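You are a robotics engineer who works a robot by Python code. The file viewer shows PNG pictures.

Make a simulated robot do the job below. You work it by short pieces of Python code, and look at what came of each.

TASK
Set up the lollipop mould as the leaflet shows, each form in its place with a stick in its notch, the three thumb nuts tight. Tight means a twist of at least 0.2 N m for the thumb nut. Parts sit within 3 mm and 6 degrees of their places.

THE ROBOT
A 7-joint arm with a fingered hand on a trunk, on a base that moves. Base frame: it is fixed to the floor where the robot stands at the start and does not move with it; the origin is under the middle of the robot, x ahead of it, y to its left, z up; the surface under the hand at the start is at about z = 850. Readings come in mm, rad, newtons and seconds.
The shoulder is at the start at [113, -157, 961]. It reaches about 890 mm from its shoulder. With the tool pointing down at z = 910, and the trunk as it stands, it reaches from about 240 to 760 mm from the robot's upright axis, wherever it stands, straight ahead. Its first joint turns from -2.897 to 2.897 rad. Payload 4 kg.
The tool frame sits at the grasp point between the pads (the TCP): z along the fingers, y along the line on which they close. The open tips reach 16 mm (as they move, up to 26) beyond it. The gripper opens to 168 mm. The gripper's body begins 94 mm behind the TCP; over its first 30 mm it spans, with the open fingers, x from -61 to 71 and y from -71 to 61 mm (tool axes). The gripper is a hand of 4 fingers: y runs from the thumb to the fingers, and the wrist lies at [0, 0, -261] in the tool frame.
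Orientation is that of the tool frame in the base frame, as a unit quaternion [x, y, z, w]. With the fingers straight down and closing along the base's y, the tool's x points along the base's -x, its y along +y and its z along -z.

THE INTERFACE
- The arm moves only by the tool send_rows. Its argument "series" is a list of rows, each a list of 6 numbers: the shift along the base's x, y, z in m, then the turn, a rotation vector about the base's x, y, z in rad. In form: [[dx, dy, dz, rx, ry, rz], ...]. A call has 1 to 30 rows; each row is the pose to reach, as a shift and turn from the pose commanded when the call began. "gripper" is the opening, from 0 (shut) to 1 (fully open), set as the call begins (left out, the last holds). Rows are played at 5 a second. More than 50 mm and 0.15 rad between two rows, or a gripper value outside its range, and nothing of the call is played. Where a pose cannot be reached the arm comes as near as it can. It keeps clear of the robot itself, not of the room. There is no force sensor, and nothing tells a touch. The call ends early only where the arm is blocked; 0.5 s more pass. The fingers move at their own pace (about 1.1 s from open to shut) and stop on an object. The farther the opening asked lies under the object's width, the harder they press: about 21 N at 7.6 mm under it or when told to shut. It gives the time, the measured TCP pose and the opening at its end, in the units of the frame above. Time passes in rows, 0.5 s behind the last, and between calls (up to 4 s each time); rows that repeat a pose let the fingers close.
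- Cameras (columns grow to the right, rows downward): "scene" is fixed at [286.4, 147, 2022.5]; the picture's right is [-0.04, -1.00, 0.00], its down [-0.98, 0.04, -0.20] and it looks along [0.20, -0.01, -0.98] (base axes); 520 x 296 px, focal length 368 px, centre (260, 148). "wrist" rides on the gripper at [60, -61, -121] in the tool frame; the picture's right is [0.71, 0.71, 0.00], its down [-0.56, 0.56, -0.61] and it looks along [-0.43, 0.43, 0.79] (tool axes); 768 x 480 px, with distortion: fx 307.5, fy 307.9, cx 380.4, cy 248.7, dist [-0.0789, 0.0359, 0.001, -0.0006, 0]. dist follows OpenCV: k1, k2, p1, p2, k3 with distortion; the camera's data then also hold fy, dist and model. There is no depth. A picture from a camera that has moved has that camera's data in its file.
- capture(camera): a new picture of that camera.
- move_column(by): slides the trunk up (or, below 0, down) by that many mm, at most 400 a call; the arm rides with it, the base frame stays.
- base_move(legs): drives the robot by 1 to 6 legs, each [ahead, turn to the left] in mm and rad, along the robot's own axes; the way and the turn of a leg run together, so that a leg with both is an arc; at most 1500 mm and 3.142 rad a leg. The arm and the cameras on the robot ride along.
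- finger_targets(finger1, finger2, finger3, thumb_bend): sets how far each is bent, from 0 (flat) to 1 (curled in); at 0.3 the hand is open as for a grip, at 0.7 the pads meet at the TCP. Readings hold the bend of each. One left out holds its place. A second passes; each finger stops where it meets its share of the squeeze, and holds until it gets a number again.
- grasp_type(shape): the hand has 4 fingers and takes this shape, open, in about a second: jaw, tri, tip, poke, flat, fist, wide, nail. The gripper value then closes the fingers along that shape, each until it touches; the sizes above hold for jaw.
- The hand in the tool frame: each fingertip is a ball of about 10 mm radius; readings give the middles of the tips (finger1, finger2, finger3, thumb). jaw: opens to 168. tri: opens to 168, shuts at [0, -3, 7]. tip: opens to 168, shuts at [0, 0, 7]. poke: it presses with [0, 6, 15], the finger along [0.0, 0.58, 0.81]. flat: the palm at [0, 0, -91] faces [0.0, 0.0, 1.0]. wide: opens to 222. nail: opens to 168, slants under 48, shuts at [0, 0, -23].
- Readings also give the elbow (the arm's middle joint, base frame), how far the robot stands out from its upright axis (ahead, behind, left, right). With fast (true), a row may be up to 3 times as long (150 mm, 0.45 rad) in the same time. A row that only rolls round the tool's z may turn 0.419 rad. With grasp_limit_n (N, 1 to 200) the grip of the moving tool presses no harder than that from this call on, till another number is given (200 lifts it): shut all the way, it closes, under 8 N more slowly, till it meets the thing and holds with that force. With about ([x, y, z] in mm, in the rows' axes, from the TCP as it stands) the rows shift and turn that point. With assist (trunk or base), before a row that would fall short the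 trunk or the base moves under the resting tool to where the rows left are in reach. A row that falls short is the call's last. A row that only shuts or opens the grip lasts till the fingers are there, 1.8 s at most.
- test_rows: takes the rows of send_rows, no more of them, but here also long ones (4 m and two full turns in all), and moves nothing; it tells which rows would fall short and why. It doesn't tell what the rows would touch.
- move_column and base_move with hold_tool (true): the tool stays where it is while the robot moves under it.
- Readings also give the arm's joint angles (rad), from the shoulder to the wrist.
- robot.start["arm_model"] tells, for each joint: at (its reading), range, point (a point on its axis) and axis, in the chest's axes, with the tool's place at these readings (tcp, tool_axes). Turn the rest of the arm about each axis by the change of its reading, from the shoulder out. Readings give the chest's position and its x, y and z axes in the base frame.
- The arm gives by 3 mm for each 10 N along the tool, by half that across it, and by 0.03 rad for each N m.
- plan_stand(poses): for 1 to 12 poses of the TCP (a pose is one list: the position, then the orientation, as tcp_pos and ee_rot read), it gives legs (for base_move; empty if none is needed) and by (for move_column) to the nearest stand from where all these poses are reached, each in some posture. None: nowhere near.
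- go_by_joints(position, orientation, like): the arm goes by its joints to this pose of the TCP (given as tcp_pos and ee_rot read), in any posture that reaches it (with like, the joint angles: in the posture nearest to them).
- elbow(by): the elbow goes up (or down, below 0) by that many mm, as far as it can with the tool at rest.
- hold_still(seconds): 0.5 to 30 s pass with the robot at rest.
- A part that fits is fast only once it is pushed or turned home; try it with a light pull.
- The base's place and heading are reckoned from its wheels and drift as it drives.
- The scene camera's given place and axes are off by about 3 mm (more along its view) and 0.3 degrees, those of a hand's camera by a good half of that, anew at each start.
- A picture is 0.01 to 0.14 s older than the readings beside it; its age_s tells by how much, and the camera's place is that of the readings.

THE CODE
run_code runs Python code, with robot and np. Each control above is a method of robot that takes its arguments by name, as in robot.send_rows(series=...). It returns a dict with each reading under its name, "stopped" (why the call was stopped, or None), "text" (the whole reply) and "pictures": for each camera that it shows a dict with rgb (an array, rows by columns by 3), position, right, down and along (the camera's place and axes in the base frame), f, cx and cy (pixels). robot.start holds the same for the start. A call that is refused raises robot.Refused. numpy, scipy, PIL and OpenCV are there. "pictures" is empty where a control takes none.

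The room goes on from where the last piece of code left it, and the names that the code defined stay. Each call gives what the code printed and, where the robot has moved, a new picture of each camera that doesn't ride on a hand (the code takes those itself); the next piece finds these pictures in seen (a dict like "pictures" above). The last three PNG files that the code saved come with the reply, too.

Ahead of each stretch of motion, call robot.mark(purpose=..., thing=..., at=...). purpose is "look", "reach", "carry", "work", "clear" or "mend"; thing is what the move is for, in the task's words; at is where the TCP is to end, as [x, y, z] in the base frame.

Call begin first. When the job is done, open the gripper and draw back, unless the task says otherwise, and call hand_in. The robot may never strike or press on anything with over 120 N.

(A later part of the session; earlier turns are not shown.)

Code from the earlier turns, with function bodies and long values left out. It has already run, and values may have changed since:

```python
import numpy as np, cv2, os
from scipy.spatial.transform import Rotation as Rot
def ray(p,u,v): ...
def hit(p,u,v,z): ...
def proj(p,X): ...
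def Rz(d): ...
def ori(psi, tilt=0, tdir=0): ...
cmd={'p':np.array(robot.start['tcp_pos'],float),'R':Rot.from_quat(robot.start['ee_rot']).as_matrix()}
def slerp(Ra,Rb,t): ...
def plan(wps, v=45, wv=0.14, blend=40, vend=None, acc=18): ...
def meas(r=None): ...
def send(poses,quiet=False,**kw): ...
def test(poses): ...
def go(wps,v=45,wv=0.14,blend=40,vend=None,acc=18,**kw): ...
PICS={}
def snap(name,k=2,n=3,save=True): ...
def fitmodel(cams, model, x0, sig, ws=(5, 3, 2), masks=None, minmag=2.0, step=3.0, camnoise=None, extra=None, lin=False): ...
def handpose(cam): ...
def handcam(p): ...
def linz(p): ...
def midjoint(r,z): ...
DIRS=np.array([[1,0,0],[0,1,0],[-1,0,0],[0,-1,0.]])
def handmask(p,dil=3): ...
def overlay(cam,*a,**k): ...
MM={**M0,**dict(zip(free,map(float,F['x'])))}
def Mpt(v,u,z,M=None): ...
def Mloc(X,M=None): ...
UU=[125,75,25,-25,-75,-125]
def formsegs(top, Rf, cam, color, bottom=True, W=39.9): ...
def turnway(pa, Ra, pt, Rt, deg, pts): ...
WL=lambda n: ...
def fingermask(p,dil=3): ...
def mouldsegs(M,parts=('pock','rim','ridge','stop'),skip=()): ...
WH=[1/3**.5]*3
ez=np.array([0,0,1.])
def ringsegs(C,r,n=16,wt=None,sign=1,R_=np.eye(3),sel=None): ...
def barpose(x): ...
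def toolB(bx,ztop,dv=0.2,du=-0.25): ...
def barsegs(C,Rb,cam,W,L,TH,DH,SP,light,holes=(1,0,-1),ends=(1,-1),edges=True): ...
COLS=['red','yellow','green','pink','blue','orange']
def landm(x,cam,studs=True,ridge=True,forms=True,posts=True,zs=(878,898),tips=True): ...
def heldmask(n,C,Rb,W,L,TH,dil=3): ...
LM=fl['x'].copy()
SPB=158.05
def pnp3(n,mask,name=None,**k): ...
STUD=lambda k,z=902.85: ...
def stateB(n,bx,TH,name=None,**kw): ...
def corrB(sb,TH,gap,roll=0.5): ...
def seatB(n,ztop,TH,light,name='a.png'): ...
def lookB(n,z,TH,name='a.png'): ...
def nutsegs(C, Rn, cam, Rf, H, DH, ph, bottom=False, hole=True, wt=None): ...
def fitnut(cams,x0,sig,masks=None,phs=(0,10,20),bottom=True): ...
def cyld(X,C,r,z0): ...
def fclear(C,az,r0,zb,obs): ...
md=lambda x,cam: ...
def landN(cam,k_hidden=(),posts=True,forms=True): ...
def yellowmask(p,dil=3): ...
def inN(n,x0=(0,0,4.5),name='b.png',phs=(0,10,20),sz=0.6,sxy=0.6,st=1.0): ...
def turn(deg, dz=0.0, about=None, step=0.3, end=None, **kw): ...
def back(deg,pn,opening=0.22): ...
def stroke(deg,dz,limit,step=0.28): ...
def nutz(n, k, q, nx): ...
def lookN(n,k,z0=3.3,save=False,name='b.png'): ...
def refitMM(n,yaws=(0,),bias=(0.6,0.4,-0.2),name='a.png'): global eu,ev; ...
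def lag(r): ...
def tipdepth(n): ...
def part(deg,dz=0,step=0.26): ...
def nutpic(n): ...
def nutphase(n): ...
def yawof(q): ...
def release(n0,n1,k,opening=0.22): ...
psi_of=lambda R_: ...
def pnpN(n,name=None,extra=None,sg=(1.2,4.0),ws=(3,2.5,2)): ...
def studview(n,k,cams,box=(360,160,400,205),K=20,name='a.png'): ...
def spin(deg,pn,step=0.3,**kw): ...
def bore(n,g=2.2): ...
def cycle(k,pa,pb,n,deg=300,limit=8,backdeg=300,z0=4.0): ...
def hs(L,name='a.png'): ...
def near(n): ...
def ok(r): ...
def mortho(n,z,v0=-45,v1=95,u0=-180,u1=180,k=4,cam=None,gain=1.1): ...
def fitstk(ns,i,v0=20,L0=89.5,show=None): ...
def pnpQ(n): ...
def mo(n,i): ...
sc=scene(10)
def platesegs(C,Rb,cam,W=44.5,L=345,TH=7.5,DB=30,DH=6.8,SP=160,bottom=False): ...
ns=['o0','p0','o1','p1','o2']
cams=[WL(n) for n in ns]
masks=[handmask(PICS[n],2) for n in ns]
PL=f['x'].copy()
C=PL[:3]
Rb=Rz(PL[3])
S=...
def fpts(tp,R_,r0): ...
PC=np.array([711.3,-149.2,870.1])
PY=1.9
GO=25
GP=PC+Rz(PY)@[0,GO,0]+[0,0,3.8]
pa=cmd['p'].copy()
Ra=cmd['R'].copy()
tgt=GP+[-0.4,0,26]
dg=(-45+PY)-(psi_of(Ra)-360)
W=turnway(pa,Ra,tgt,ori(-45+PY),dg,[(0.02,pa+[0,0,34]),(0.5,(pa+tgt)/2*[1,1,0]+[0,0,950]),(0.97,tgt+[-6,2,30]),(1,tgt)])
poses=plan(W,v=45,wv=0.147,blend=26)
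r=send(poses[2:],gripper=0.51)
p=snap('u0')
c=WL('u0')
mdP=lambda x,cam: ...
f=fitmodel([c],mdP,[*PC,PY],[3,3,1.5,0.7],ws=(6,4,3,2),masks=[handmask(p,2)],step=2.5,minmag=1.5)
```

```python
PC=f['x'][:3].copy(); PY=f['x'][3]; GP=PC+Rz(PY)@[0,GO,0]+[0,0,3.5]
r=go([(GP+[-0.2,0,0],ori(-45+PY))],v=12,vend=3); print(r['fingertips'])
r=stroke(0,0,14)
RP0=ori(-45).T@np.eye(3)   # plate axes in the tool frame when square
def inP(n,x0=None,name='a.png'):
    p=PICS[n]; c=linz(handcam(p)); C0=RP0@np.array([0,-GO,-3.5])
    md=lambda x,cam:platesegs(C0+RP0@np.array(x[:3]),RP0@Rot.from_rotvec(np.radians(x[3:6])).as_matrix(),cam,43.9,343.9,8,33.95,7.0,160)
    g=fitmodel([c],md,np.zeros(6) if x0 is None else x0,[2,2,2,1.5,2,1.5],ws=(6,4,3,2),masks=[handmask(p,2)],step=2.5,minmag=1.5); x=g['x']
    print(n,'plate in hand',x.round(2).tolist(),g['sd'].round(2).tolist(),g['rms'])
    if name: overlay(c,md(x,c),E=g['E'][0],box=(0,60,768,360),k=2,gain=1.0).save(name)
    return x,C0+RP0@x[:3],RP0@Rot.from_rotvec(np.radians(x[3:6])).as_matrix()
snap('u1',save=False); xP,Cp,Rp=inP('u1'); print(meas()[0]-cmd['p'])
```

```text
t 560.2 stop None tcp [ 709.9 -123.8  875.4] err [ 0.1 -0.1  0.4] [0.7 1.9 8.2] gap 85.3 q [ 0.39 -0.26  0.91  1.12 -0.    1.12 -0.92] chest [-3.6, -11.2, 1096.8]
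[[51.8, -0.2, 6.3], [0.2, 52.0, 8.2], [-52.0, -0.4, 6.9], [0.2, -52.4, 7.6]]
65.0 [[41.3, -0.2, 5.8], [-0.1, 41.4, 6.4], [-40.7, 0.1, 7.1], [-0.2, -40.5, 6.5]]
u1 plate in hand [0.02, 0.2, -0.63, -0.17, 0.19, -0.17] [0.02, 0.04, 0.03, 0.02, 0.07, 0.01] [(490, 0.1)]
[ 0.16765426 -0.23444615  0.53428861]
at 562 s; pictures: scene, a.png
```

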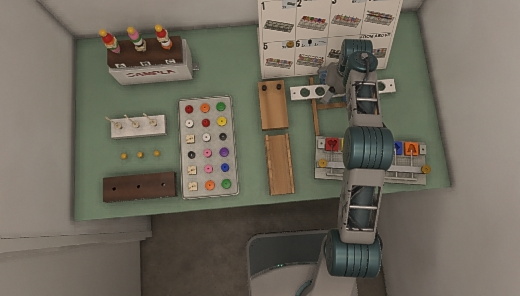

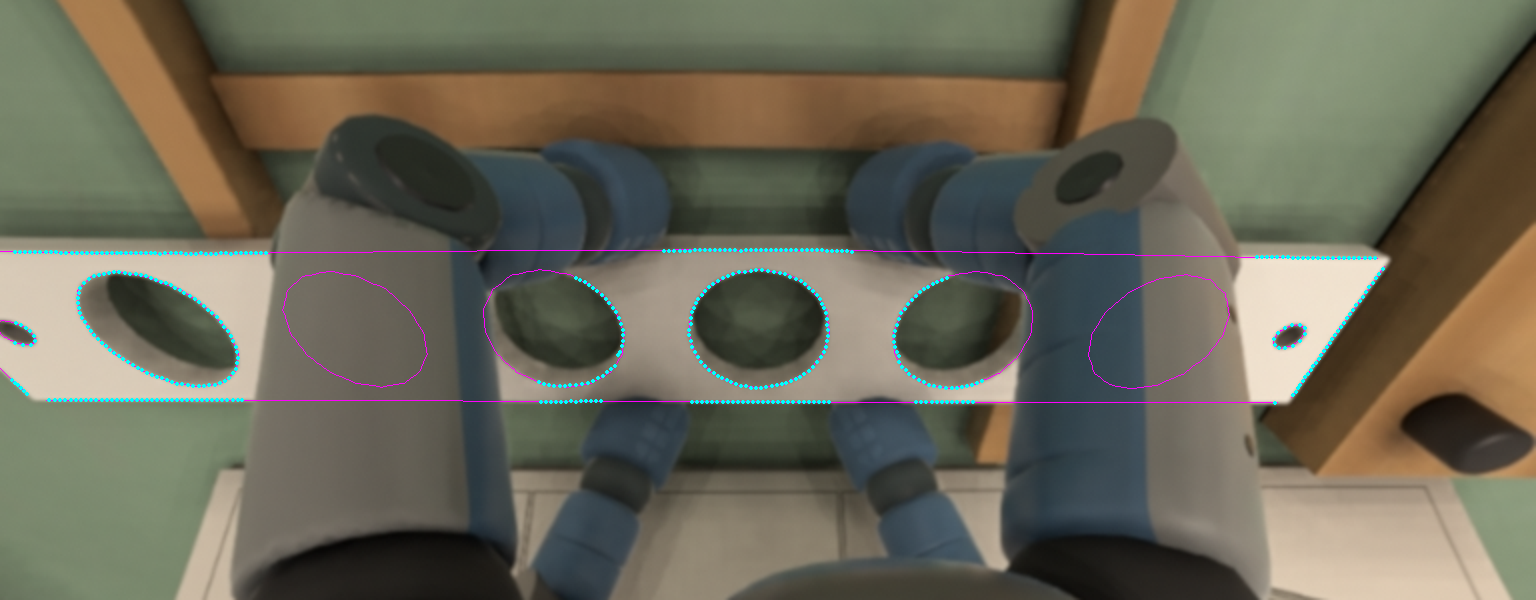

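```python
TP=Mpt(67.17,-0.2+GO,890.9)
robot.mark(purpose='carry',thing='top plate onto the posts',at=[float(x) for x in TP])
r=go([(cmd['p']+[-2,-0.5,24],cmd['R'])],v=10,acc=5,vend=6); print(r['fingertips'])
snap('u2',save=False); xP,Cp,Rp=inP('u2')
```

```text
t 562.7 stop None tcp [ 708.1 -124.9  899.3] err [ 0.3 -0.7  0.3] [2.6 1.1 8.2] gap 64.4 q [ 0.38 -0.26  0.86  1.11 -0.01  1.17 -0.92] chest [-3.5, -11.3, 1096.8]
[[40.6, -0.2, 6.1], [-0.6, 40.8, 6.2], [-40.2, 0.0, 6.5], [-0.5, -39.7, 5.9]]
u2 plate in hand [0.1, 0.25, -0.37, 0.05, 0.25, -0.18] [0.02, 0.04, 0.03, 0.02, 0.07, 0.01] [(485, 0.14)]
at 563 s; pictures: scene, a.png
```

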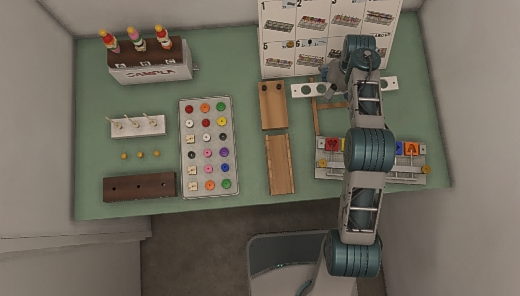

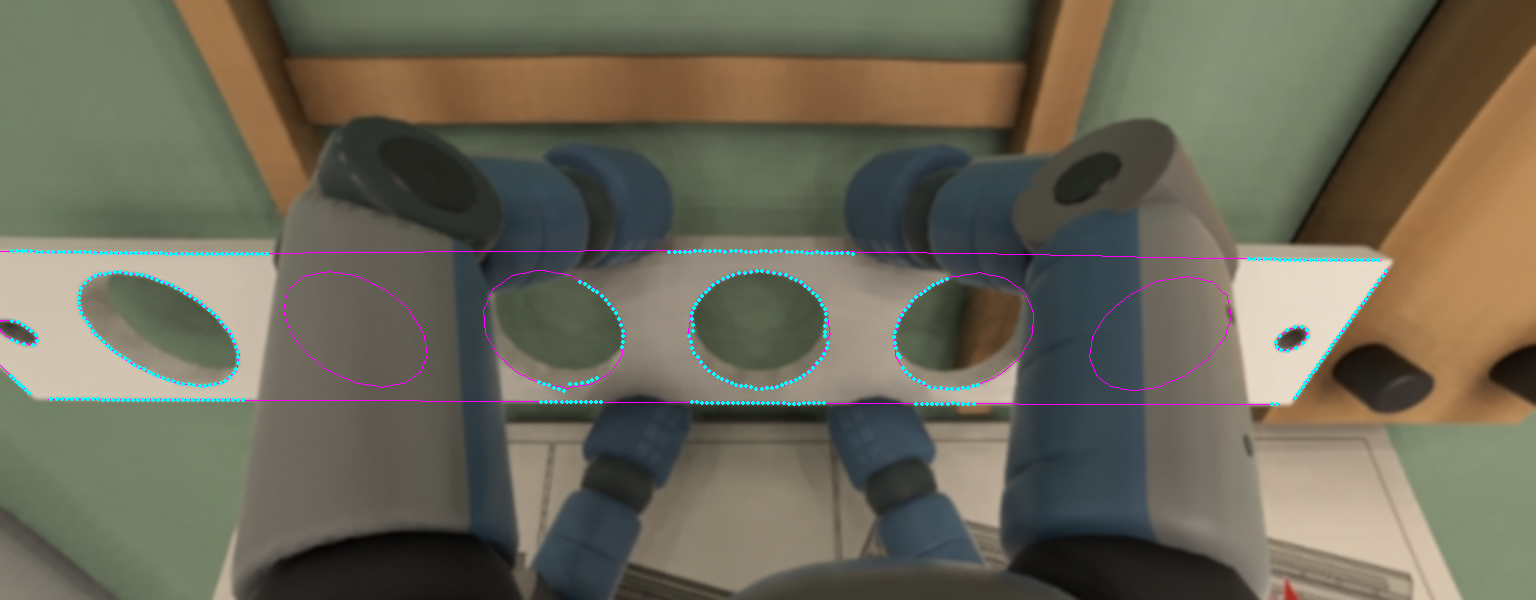

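```python
CT=Mpt(67.17,-0.2,886.8); RT=Rz(MM['yaw'])
Rt=RT@Rp.T; Rt=ori(psi_of(Rt)); pt=CT-Rt@Cp; print(pt,psi_of(Rt))
pa=cmd['p'].copy(); Ra=cmd['R'].copy()
r=go([(pa+[-20,-6,20],slerp(Ra,Rt,0.1)),(pt+[12,3,30],slerp(Ra,Rt,0.97)),(pt+[-0.4,0,12],Rt)],v=35,blend=25,acc=8,vend=4); print(r['fingertips'])
snap('u3'); xP,Cp,Rp=inP('u3',xP,name=None)
def platemask(n,Cp,Rp):
    c=handcam(PICS[n]); m=np.zeros((480,768),np.uint8); ys=np.linspace(-174,174,30)
    for dz in(0,-4,-8):
        P=np.array([Cp+Rp@[23.5,y,dz] for y in ys]+[Cp+Rp@[-23.5,y,dz] for y in ys[::-1]])
        cv2.fillPoly(m,[proj(c,P).round().astype(np.int32)],1)
    return cv2.dilate(m,np.ones((5,5),np.uint8))>0
q=pnpN('u3','a.png',extra=platemask('u3',Cp,Rp))
def stateP(q,Cp,Rp):
    C=q['tp']+q['tR']@Cp; R_=q['tR']@Rp
    for j,s in enumerate((1,-1)): print('  hole',s,'off post (v,u)',(Mloc(C+s*160*R_[:,1])[:2]-LM[13+2*j:15+2*j]).round(2),'bottom z',round((C+s*160*R_[:,1])[2]-8,2))
    return C,R_
C_,R_=stateP(q,Cp,Rp)
```

```text
[ 515.30613714 -194.86396603  890.6680978 ] -51.40622728130129
t 565.6 stop None tcp [ 515.1 -195.8  901.9] err [ 0.2 -0.9 -0.8] [ 3.6 -1.7  3.9] gap 64.4 q [ 0.7  -0.44  0.29  2.06 -0.01  0.8  -0.92] chest [-3.6, -11.3, 1096.6]
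[[40.6, -0.2, 6.1], [-0.6, 40.8, 6.2], [-39.3, -0.2, 6.8], [-0.5, -39.7, 5.9]]
u3 plate in hand [0.07, 0.21, -0.33, 0.09, 0.12, -0.18] [0.02, 0.04, 0.03, 0.01, 0.07, 0.01] [(494, 0.1)]
u3 [(359, 0.11)] hand-cmd [ 0.63 -0.95 -0.19] [7.1 5.3 3.2] hand in mould [67.33, 23.63, 902.48]
  hole 1 off post (v,u) [-0.13 -1.  ] bottom z 891.76
  hole -1 off post (v,u) [ 0.85 -0.87] bottom z 889.21
at 566 s; pictures: scene, u3.png, a.png
```

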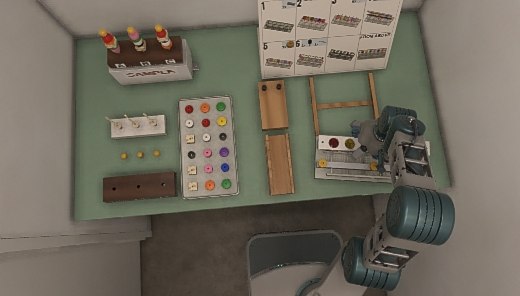

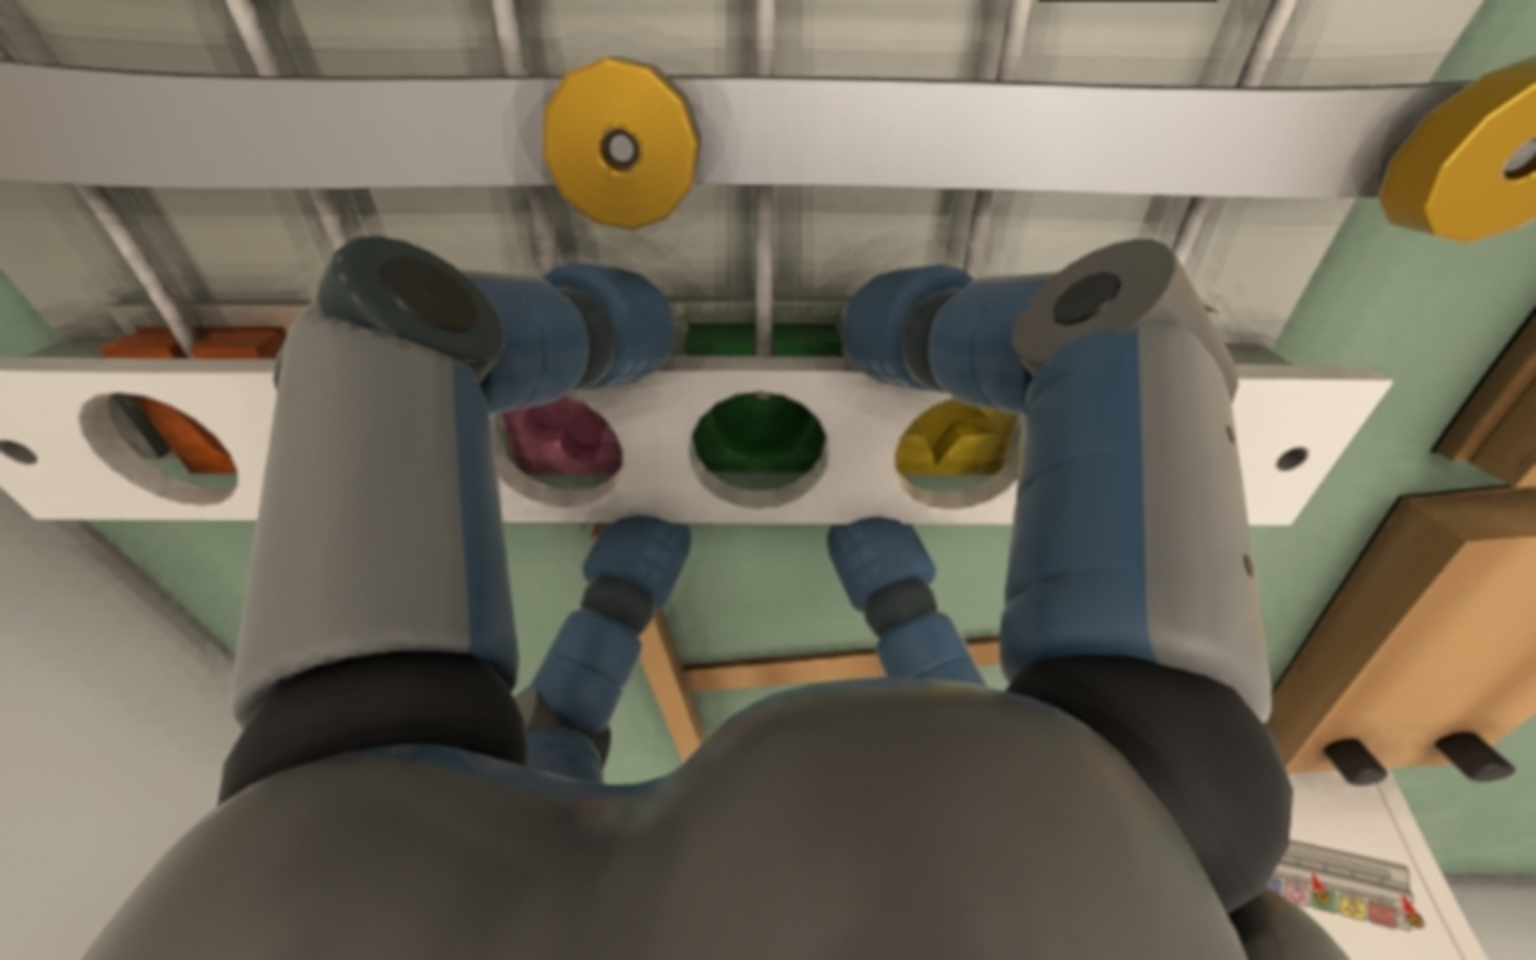

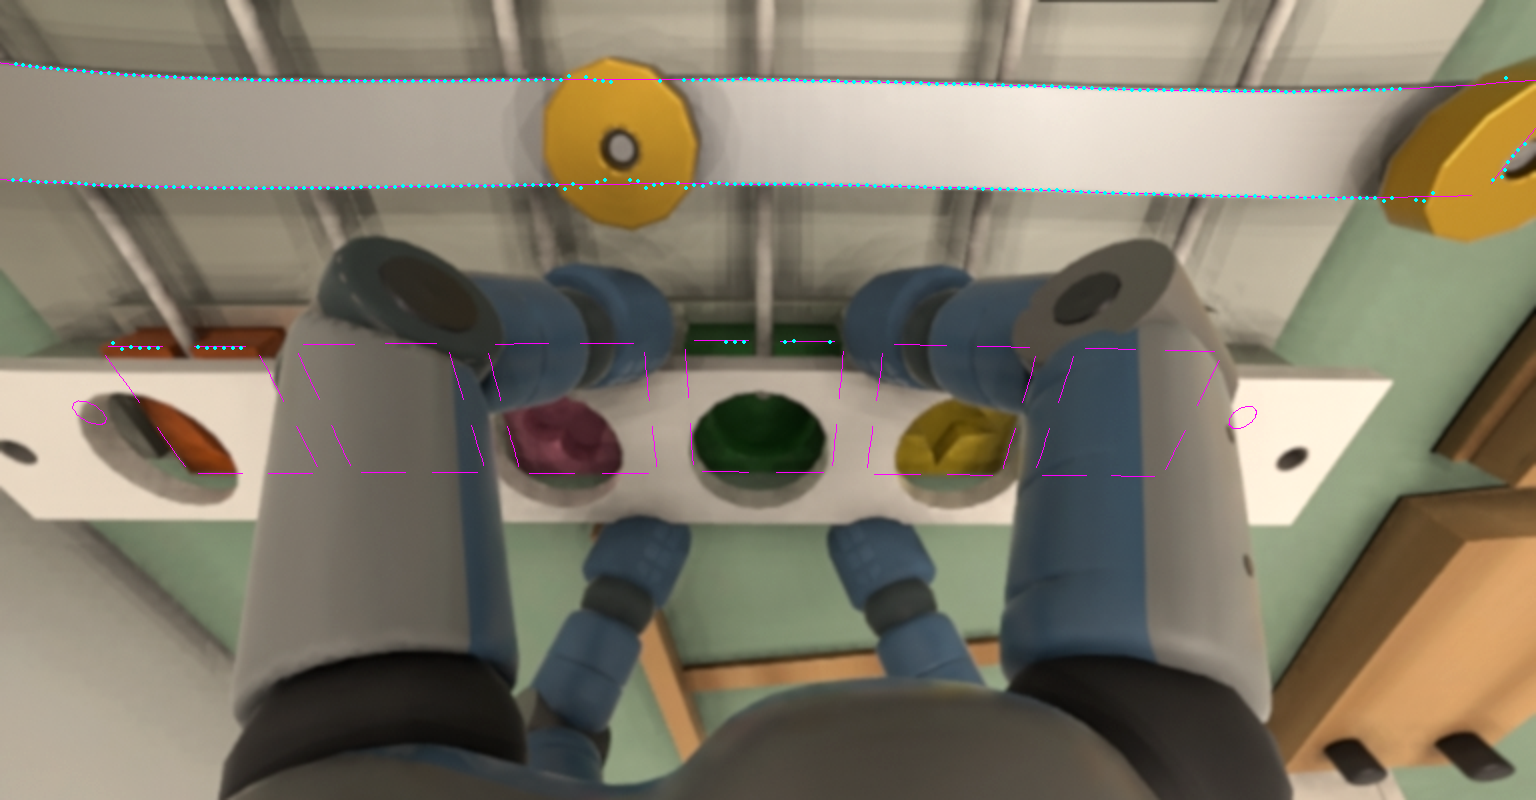

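```python
YE=[0.45,0.35,-0.8]
def land2(x,cam,posts=True,forms=True):
    # x: bar v,z,yaw,W ; nuts (v,u,phase)*3, nut z ; forms (v,u)*6 ; base ends
    S=mouldsegs(MM,('stop',)); R_=Rz(MM['yaw'])
    if posts:
        for j in range(2): S+=ringsegs(Mpt(LM[13+2*j],LM[14+2*j],LM[17]),LM[18]/2,12,WH,-1)
    C=Mpt(x[0],0,x[1]); a,b,n=(R_@Rz(x[2])).T
    for s in(1,-1):
        for u0 in(-135,25):
            ys=np.linspace(u0,u0+110,5)
            for y0,y1 in zip(ys[:-1],ys[1:]): S.append((C+s*a*x[3]/2+b*y0,C+s*a*x[3]/2+b*y1))
    for i,k in enumerate((1,0,-1)):
        N=Mpt(x[4+3*i],k*SPB+x[5+3*i],x[13]); S+=nutsegs(N,np.eye(3),cam,x[14],9.6,6.7,x[6+3*i],hole=False,wt=YE)+ringsegs(N,x[15]/2,10,YE,-1)
    if forms:
        for k in range(6): S+=formsegs(Mpt(67+x[16+2*k],UU[k]+x[17+2*k],LM[12]),R_@Rz(LM[22+k]),cam,COLS[k],bottom=False,W=LM[19])
    return S
ns=['q11','q15','q12','q0','q1','q4','q6b']
x0=np.r_[0,889.6,0,17.94, 0.2,-0.13,12.5, 0.2,-0.13,8, 0.2,-0.13,28.7, 903.9,13.0,6.7, LM[:12]]
sg=np.r_[0.6,0.4,0.2,0.2, 0.4,0.4,5, 0.4,0.4,5, 0.4,0.4,5, 0.6,0.2,0.3, np.full(12,0.5)]
cams=[dict(pnpQ(n)) for n in ns]; masks=[handmask(PICS[n],2) for n in ns]
import time; t0=time.time()
g=fitmodel(cams,land2,x0,sg,ws=(3,2),masks=masks,minmag=1.0,step=4,camnoise=(1.0,5.0)); L2=g['x']
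print(L2.round(2).tolist(),g['sd'].round(2).tolist(),g['rms'],time.time()-t0)
overlay(g['cams'][0],land2(L2,g['cams'][0]),E=g['E'][0],box=(0,0,768,300),k=2,gain=1.1).save('a.png')
```

```text
q11 [(479, 0.3)] hand-cmd [ 0.84  0.43 -0.45] [-4.   0.8  2.5] hand in mould [0.32, 0.02, 909.75]
q15 [(310, 0.27)] hand-cmd [ 0.52 -0.05  0.2 ] [ 2.1 -1.9 -0.7] hand in mould [-0.29, 157.11, 910.3]
q12 [(171, 0.16)] hand-cmd [ 0.43  0.81 -0.53] [-2.8  1.5 -5.8] hand in mould [-0.48, 157.96, 909.67]
q0 [(341, 0.28)] hand-cmd [ 0.67  0.64 -0.37] [4.6 9.5 2.6] hand in mould [30.68, -123.58, 934.43]
q6b [(281, 0.12)] hand-cmd [ 0.65  0.15 -0.06] [ 4.   9.1 -2.9] hand in mould [0.28, -0.37, 930.14]
[-0.44, 889.44, -0.01, 17.85, 0.27, -0.11, 14.31, 0.38, -0.13, -0.43, 0.24, 0.16, 28.35, 904.39, 12.78, 7.0, -0.01, 0.09, 0.31, 0.15, -0.12, 0.27, 0.67, -0.38, 0.57, 0.21, 0.72, 0.02] [0.09, 0.15, 0.02, 0.04, 0.09, 0.08, 2.14, 0.08, 0.08, 0.83, 0.1, 0.12, 3.16, 0.08, 0.02, 0.05, 0.06, 0.06, 0.05, 0.07, 0.05, 0.07, 0.05, 0.07, 0.05, 0.06, 0.05, 0.06] [(538, 0.17), (345, 0.13), (206, 0.11), (335, 0.16), (369, 0.18), (404, 0.16), (337, 0.12)] 105.36305689811707
at 566 s; pictures: a.png
```

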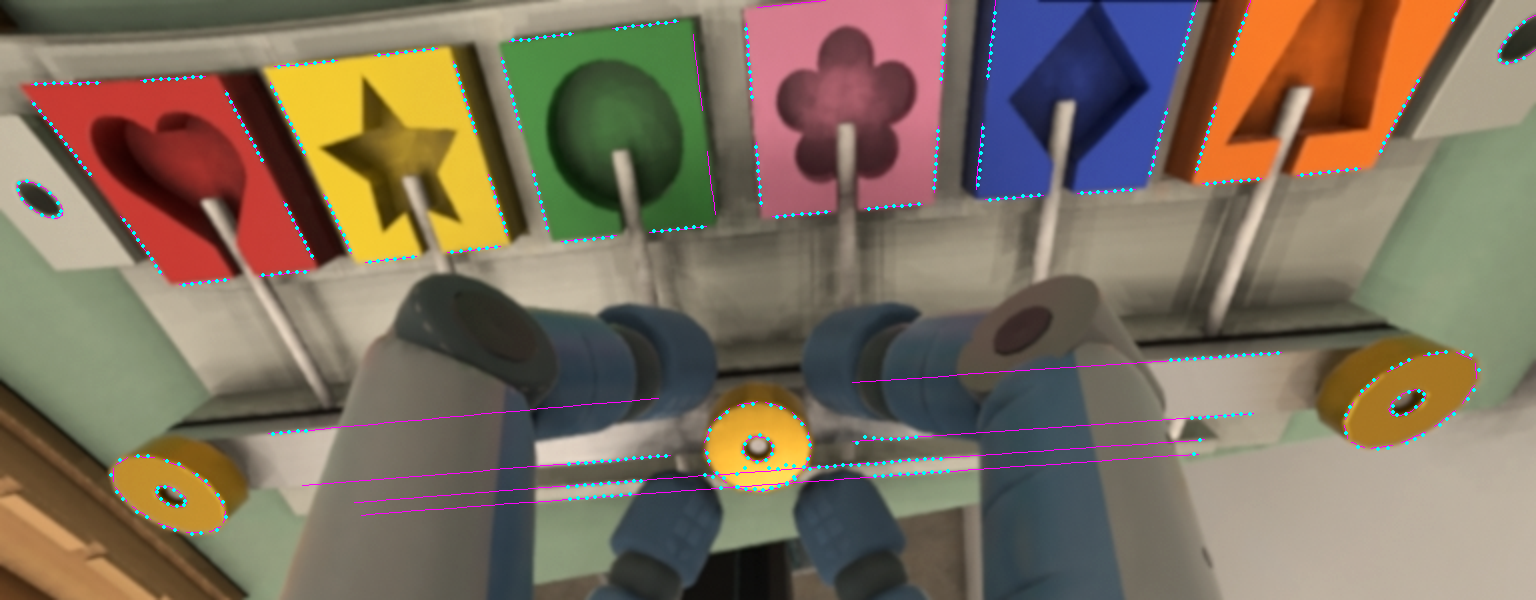

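```python
def pnpL(n,name=None,extra=None,posts=True,forms=True,sg=(1.2,5.0),add=None):
    c=WL(n); S=land2(L2,c,posts,forms)+(add or []); mask=handmask(PICS[n],2)
    if extra is not None: mask=mask|extra
    q=fitmodel([c],lambda x,cam:S,[0],[1],ws=(4,3,2),masks=[mask],minmag=1.0,step=3,camnoise=sg)
    if name: overlay(q['cams'][0],S,E=q['E'][0],box=(0,0,768,400),k=2,gain=1.1).save(name)
    tp,tR=handpose(q['cams'][0]); q['tp'],q['tR']=tp,tR
    print(n,q['rms'],'hand-cmd',(tp-PICS[n]['cmd'][0]).round(2),(1000*Rot.from_matrix(tR@PICS[n]['cmd'][1].T).as_rotvec()).round(1),'hand in mould',Mloc(tp).round(2).tolist())
    return q
q=pnpL('u3','a.png',extra=platemask('u3',Cp,Rp),posts=False); C_,R_=stateP(q,Cp,Rp)
print(np.degrees(Rot.from_matrix(R_@RT.T).as_rotvec()).round(2))
```

```text
u3 [(474, 0.13)] hand-cmd [ 0.26 -0.49 -0.37] [ 4.4 -1.2  2.3] hand in mould [66.91, 24.04, 902.3]
  hole 1 off post (v,u) [-0.41 -0.6 ] bottom z 891.32
  hole -1 off post (v,u) [ 0.3  -0.47] bottom z 889.39
[0.35 0.04 0.13]
at 566 s; pictures: a.png
```

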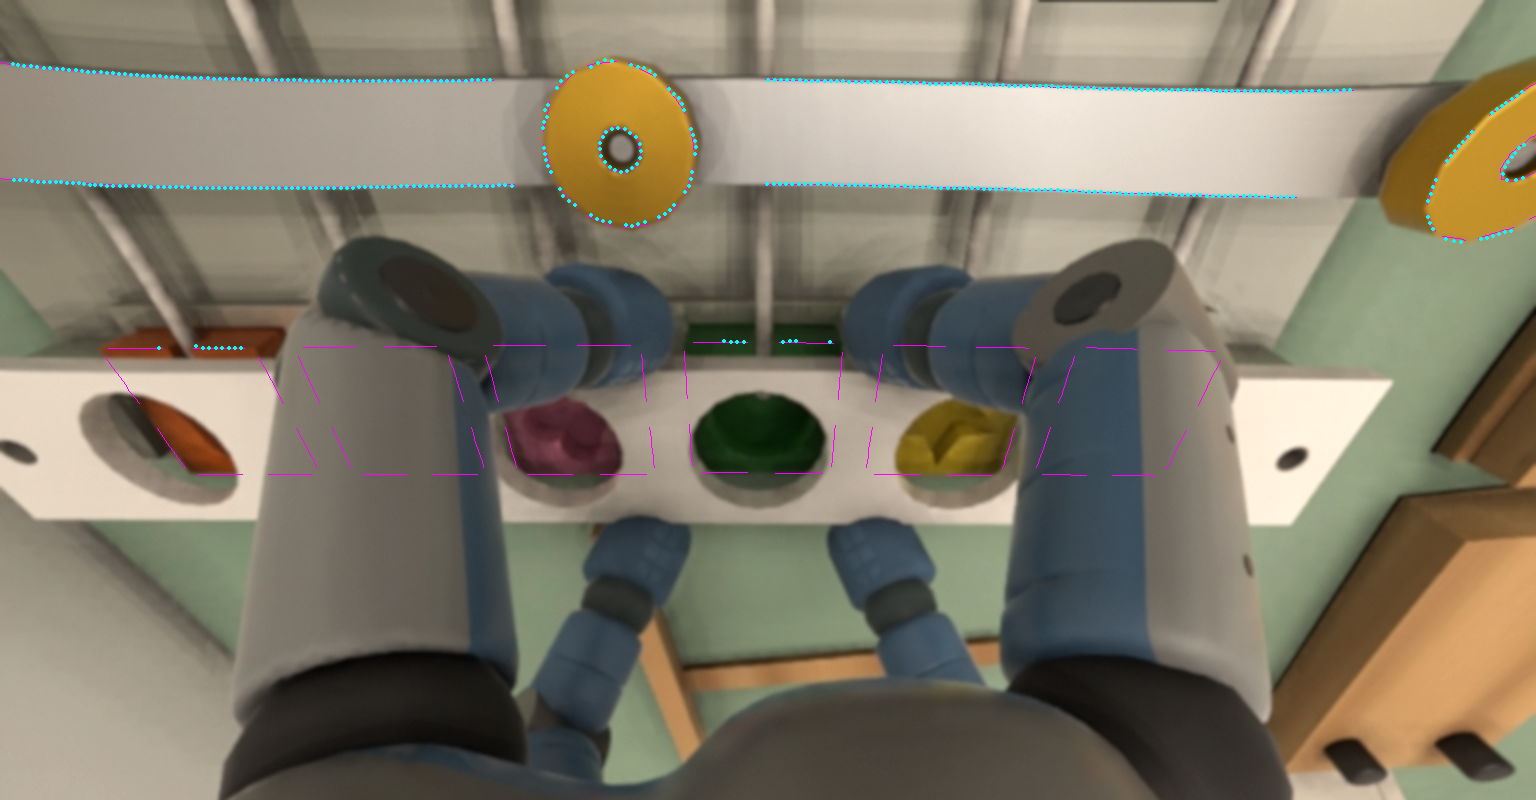

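```python
def corrP(C_,R_,dz,drift=(0,0,0)):
    dR=RT@R_.T; Rn=dR@cmd['R']; Ct=CT+[0,0,dz]
    hand=C_-(q['tR']@Cp); new=Ct-dR@(q['tR']@Cp)
    return cmd['p']+(new-hand)-np.array(drift),Rn
pn,Rn=corrP(C_,R_,1.3,(0.2,0,0)); print(pn)
r=go([(pn,Rn)],v=5,vend=1.5)
snap('u4',save=False); xP,Cp,Rp=inP('u4',xP,name=None); q=pnpL('u4','a.png',extra=platemask('u4',Cp,Rp),posts=False); C_,R_=stateP(q,Cp,Rp); print(np.degrees(Rot.from_matrix(R_@RT.T).as_rotvec()).round(2))
```

```text
[ 514.8808489  -194.32627679  892.26429437]
t 566.7 stop None tcp [ 515.4 -195.3  893.2] err [ 0.5 -1.   0.9] [ 2.6 -2.   6.2] gap 64.3 q [ 0.69 -0.44  0.31  2.07  0.    0.76 -0.92] chest [-3.6, -11.3, 1096.6]
u4 plate in hand [0.07, 0.22, -0.34, 0.07, 0.14, -0.19] [0.02, 0.04, 0.03, 0.01, 0.07, 0.01] [(492, 0.1)]
u4 [(446, 0.1)] hand-cmd [ 0.67 -0.08 -0.22] [5.  2.7 4.7] hand in mould [67.18, 25.03, 892.04]
  hole 1 off post (v,u) [-0.12  0.38] bottom z 880.23
  hole -1 off post (v,u) [0.56 0.51] bottom z 880.24
[0.03 0.25 0.13]
at 567 s; pictures: scene, a.png
```

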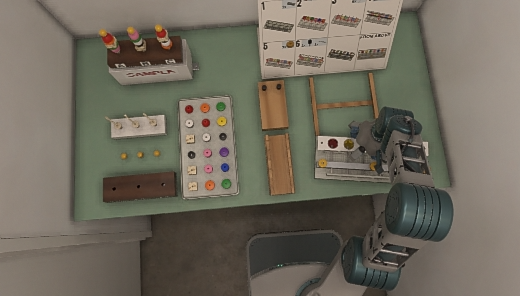

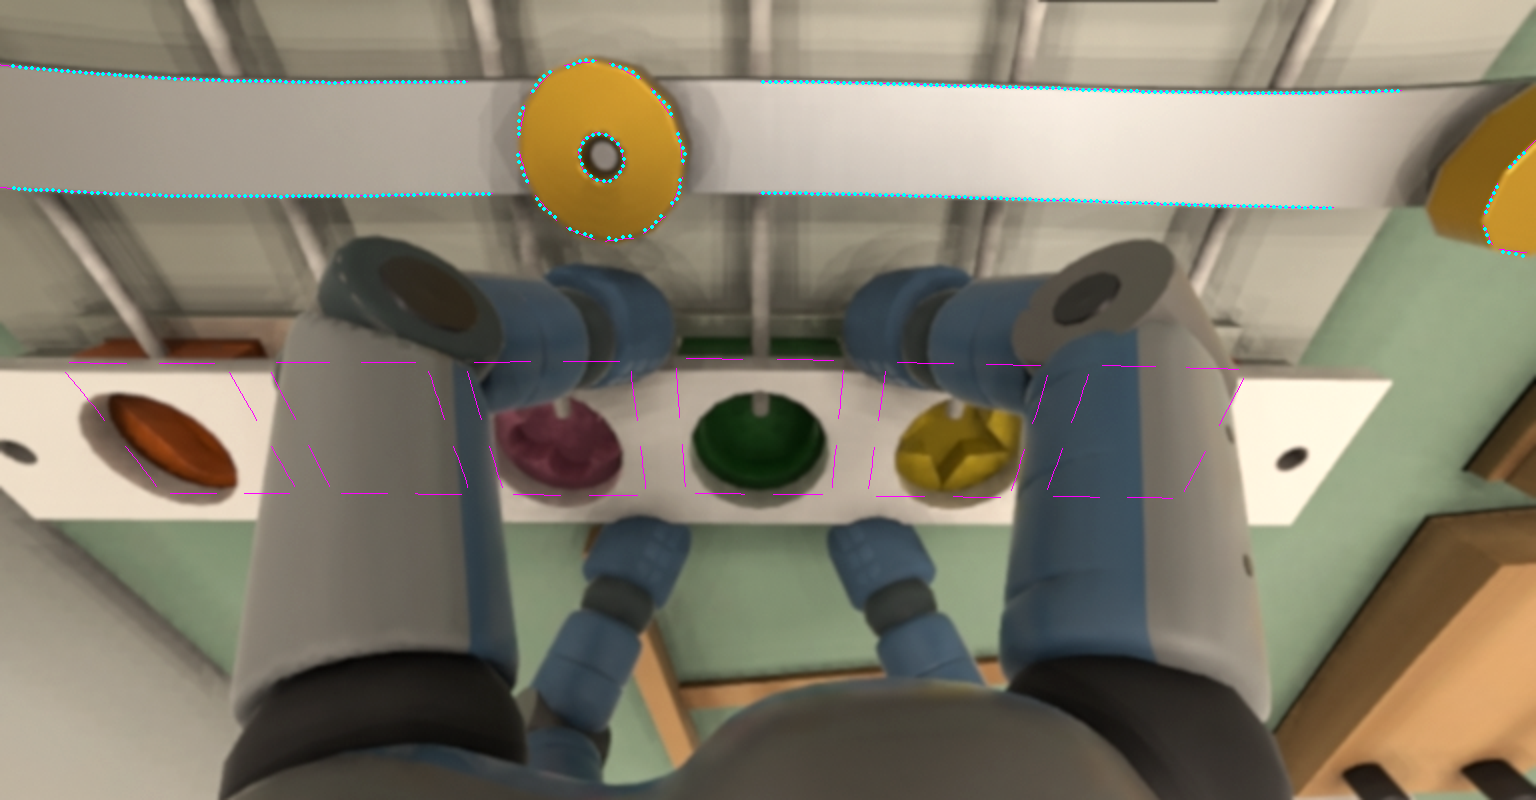

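```python
pn,Rn=corrP(C_,R_,-0.3); print(pn-cmd['p'])
r=send([((pn+cmd['p'])/2*[0,0,1]+pn*[1,1,0],Rn),(pn,Rn)])
snap('u5',save=False); xP,Cp,Rp=inP('u5',xP,name=None); q=pnpL('u5','a.png',extra=platemask('u5',Cp,Rp),posts=False); C_,R_=stateP(q,Cp,Rp); print(np.degrees(Rot.from_matrix(R_@RT.T).as_rotvec()).round(2))
```

```text
[-0.22698359 -0.42601157 -1.7366011 ]
t 567.6 stop None tcp [ 515.7 -196.3  890.7] err [ 1.  -1.5  0.2] [3.  2.3 8.5] gap 64.3 q [ 0.69 -0.44  0.31  2.07  0.    0.76 -0.92] chest [-3.6, -11.3, 1096.6]
u5 plate in hand [0.04, 0.24, -0.29, -0.01, -0.04, -0.22] [0.02, 0.04, 0.03, 0.01, 0.07, 0.01] [(490, 0.1)]
u5 [(446, 0.1)] hand-cmd [ 0.7  -0.17  0.26] [6.  5.8 7.1] hand in mould [67.05, 24.49, 890.79]
  hole 1 off post (v,u) [-0.2  -0.14] bottom z 878.9
  hole -1 off post (v,u) [ 0.32 -0.02] bottom z 879.14
[-0.04  0.    0.1 ]
at 568 s; pictures: scene, a.png
```

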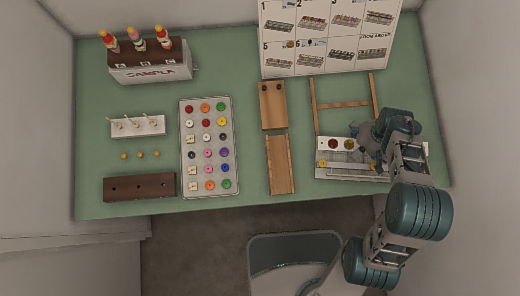

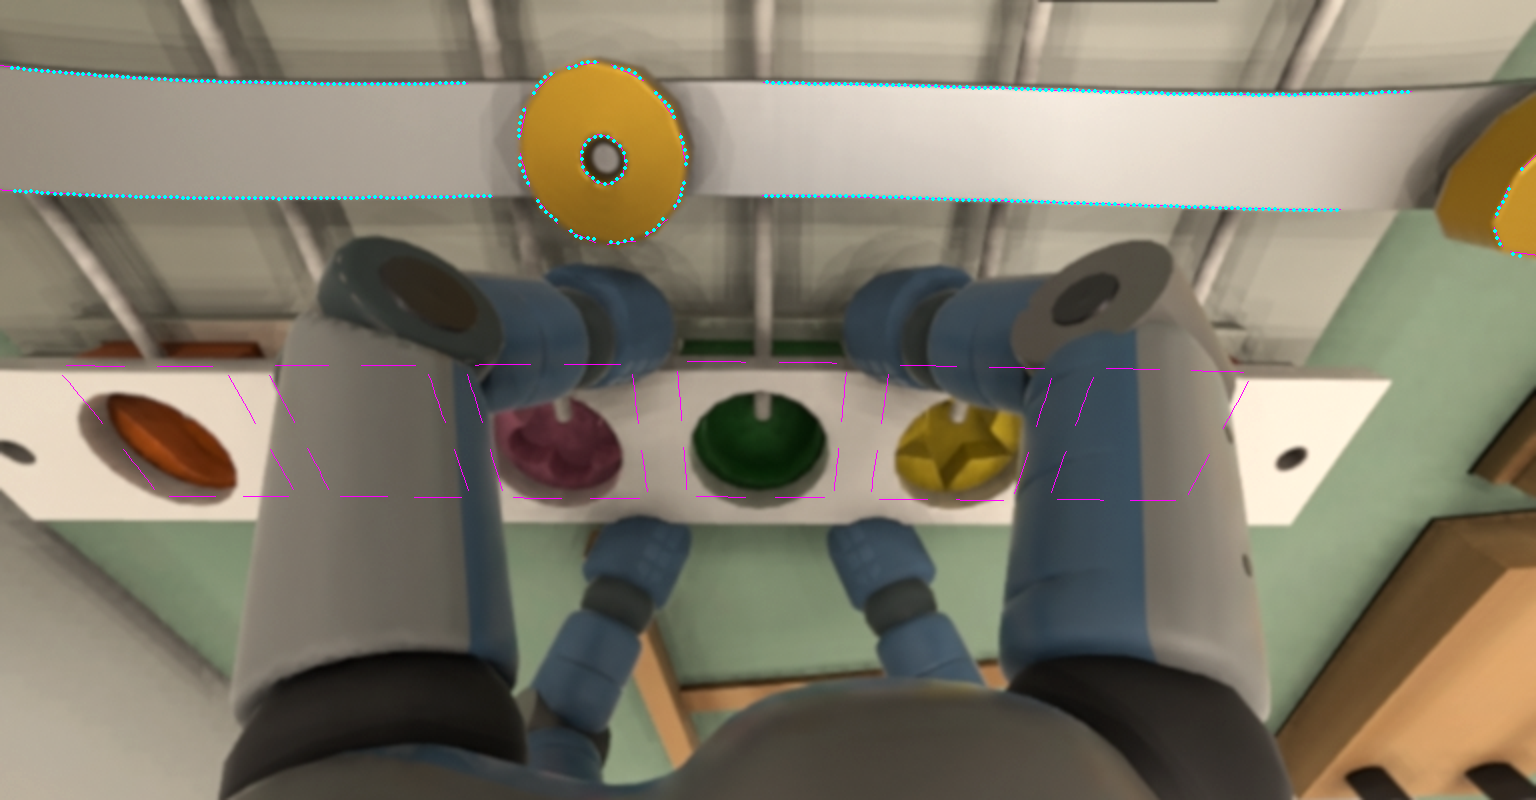

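```python
robot.mark(purpose='clear',thing='top plate',at=[float(x) for x in cmd['p']+[0,0,40]])
r=send([(cmd['p'].copy(),cmd['R'])],gripper=0.485); print(r['fingertips'])
snap('u6',save=False); xP,Cp,Rp=inP('u6',xP,name=None); q=pnpL('u6','a.png',extra=platemask('u6',Cp,Rp),posts=False); C_,R_=stateP(q,Cp,Rp); print(np.degrees(Rot.from_matrix(R_@RT.T).as_rotvec()).round(2))
```

```text
t 568.9 stop None tcp [ 515.8 -196.4  890.7] err [ 1.1 -1.6  0.2] [ 0.5 -7.6 -0.4] gap 83.5 q [ 0.69 -0.44  0.31  2.08  0.    0.74 -0.91] chest [-3.8, -11.3, 1096.6]
[[51.3, -0.2, 6.0], [0.0, 50.3, 6.0], [-50.2, 0.2, 7.0], [0.1, -50.9, 6.4]]
u6 plate in hand [0.14, 0.27, -0.77, 0.19, 0.99, 0.32] [0.02, 0.03, 0.03, 0.01, 0.07, 0.01] [(550, 0.12)]
u6 [(445, 0.08)] hand-cmd [ 0.95 -0.3   0.11] [ 3.9 -5.6 -2.4] hand in mould [67.3, 24.4, 890.64]
  hole 1 off post (v,u) [-0.04 -0.2 ] bottom z 878.7
  hole -1 off post (v,u) [ 0.49 -0.07] bottom z 878.12
[0.15 0.35 0.1 ]
at 569 s; pictures: scene, a.png
```

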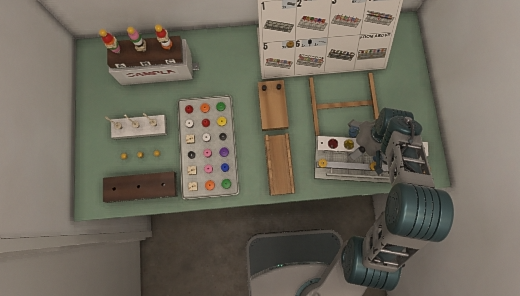

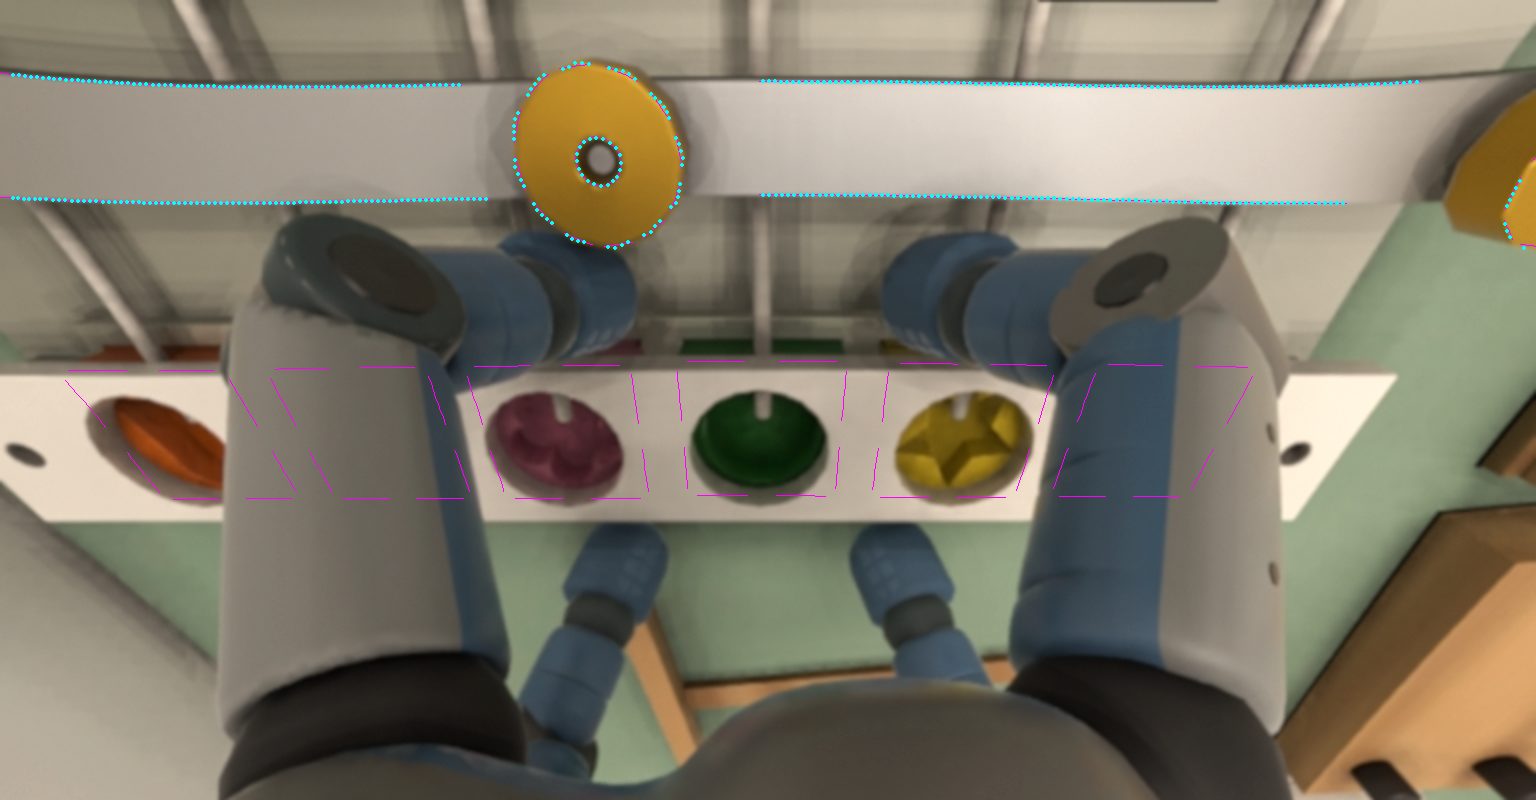

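```python
def pinsegs(C,Rn,cam,Rk,H,top=True,bottom=True):
    # C: middle of the knob's top
    n=Rn[:,2]; v=cam['position']-C; w=v-n*(v@n); w/=np.linalg.norm(w); s_=np.cross(n,w); out=[]
    for s in(1,-1): out.append((C+s*s_*Rk-1*n,C+s*s_*Rk-(H-1)*n,WH,s*s_))
    if top: out+=ringsegs(C,Rk,14,WH,-1,Rn,sel=lambda m:m@w<-0.1*Rk)
    if bottom: out+=ringsegs(C-H*n,Rk,14,WH,-1,Rn,sel=lambda m:m@w>0.1*Rk)
    return out
ns=['o0','u0','u1','u2','u3','p0']; cams=[WL(n) for n in ns]; masks=[handmask(PICS[n],2) for n in ns]
md=lambda x,cam:pinsegs(np.array([x[0],x[1],x[4]]),np.eye(3),cam,x[5],x[6])+pinsegs(np.array([x[2],x[3],x[4]]),np.eye(3),cam,x[5],x[6])
g=fitmodel(cams,md,[727,60,726,107,890,7.5,16],[3,3,3,3,2,1,2],ws=(7,5,3,2),masks=masks,step=1.5,minmag=0.7,camnoise=(0.7,3)); print(g['x'].round(2),g['sd'].round(2),g['rms']); PIN=g['x'].copy()
hs([overlay(g['cams'][i],md(g['x'],g['cams'][i]),E=g['E'][i],box=b,k=5,gain=1.5) for i,b in((0,(360,270,480,340)),(1,(650,215,768,285)))])
c=WL('u0'); P0=hit(c,1385/2,545/2,850); print('leaflet corner',P0)
d=ray(c,1536/2,810/2); o=c['position']; e=Rz(1.9)@[0,1,0]; P1=o+d*((P0-o)@e)/(d@e); print(P1,np.degrees(np.arctan2(P1[0]-P0[0],P1[2]-P0[2])))
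for u,v in((508.7,167.5),(504,150)):
    for z in(1185,1220,1255,1290): print(u,z,(hit(sc,u,v,z)+[3,-3,0]).round(0))
```

```text
[725.83  61.14 724.1  108.96 889.81   7.83  15.15] [0.61 0.55 0.64 0.67 0.6  0.03 0.08] [(58, 0.13), (104, 0.1), (88, 0.08), (108, 0.1), (104, 0.08), (32, 0.12)]
leaflet corner [773.586817   124.60963843 850.        ]
[812.25708049 125.89246319 930.62119878] 25.624881726526798
508.7 1185 [ 390. -432. 1185.]
508.7 1220 [ 386. -408. 1220.]
508.7 1255 [ 382. -384. 1255.]
508.7 1290 [ 377. -360. 1290.]
504 1185 [ 431. -428. 1185.]
504 1220 [ 425. -405. 1220.]
504 1255 [ 419. -381. 1255.]
504 1290 [ 413. -357. 1290.]
at 569 s; pictures: a.png
```

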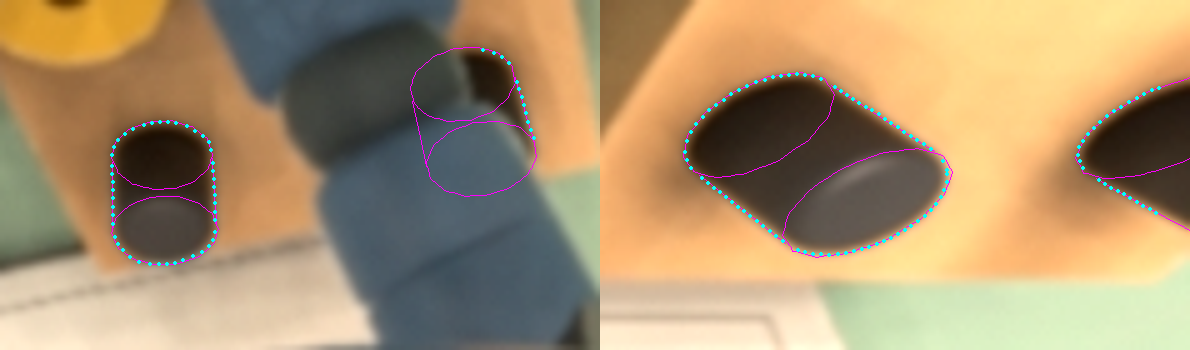

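```python
PA_=np.array([PIN[0],PIN[1],PIN[4]]); RQ=ori(-45)
pa=cmd['p'].copy(); Ra=cmd['R'].copy(); tgt=PA_+[-0.5,0,24]
poses=plan([(pa+[0,0,46],Ra),((pa+tgt)/2*[1,1,0]+[0,0,948],slerp(Ra,RQ,0.5)),(tgt+[-8,-9,22],RQ),(tgt,RQ)],v=45,blend=18,acc=9,vend=5)
print(test(poses)); k=next(i for i,(p_,R_) in enumerate(poses) if p_[2]>922)+1; print(k,[p_.round() for p_,R_ in poses[:k]])
r=send(poses[:k],quiet=True)
robot.mark(purpose='reach',thing='first black pin',at=[float(PA_[0]),float(PA_[1]),894.0])
r=go([((pa+tgt)/2*[1,1,0]+[0,0,948],slerp(Ra,RQ,0.5)),(tgt+[-8,-9,22],RQ),(tgt,RQ)],v=45,blend=25,acc=14,vend=4,gripper=0.16); print(r['fingertips'])
p=snap('v0'); c=WL('v0')
md=lambda x,cam:pinsegs(np.array(x[:3]),np.eye(3),cam,7.83,15.15)
f=fitmodel([c],md,PA_,[3,3,0.5],ws=(5,3,2),masks=[fingermask(p,3)],step=1.5,minmag=0.7); print(f['x'].round(2),f['sd'].round(2),f['rms'])
overlay(c,md(f['x'],c),E=f['E'][0],box=(320,150,440,270),k=6,gain=1.5).save('a.png')
```

```text
every row is in reach
fingertips at the last pose, as now bent (base frame): [[689.0, 96.0, 908.0], [761.0, 96.0, 908.0], [761.0, 25.0, 907.0], [689.0, 24.0, 908.0]]
3 [array([ 515., -195.,  898.]), array([ 515., -195.,  914.]), array([ 519., -190.,  934.])]
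t 573.5 stop None tcp [724.3  60.1 913.3] err [-1.  -1.  -0.5] [0.  0.  1.4] gap 27.1 q [ 0.12 -0.27  0.9   0.99  0.    1.25 -0.62] chest [-3.6, -11.2, 1096.6]
[[23.3, 1.0, 6.3], [0.5, 23.2, 5.6], [-22.1, -0.2, 6.0], [0.1, -22.7, 7.2]]
[725.75  61.7  889.06] [0.26 0.12 0.44] [(40, 0.28)]
at 573 s; pictures: scene, v0.png, a.png
```

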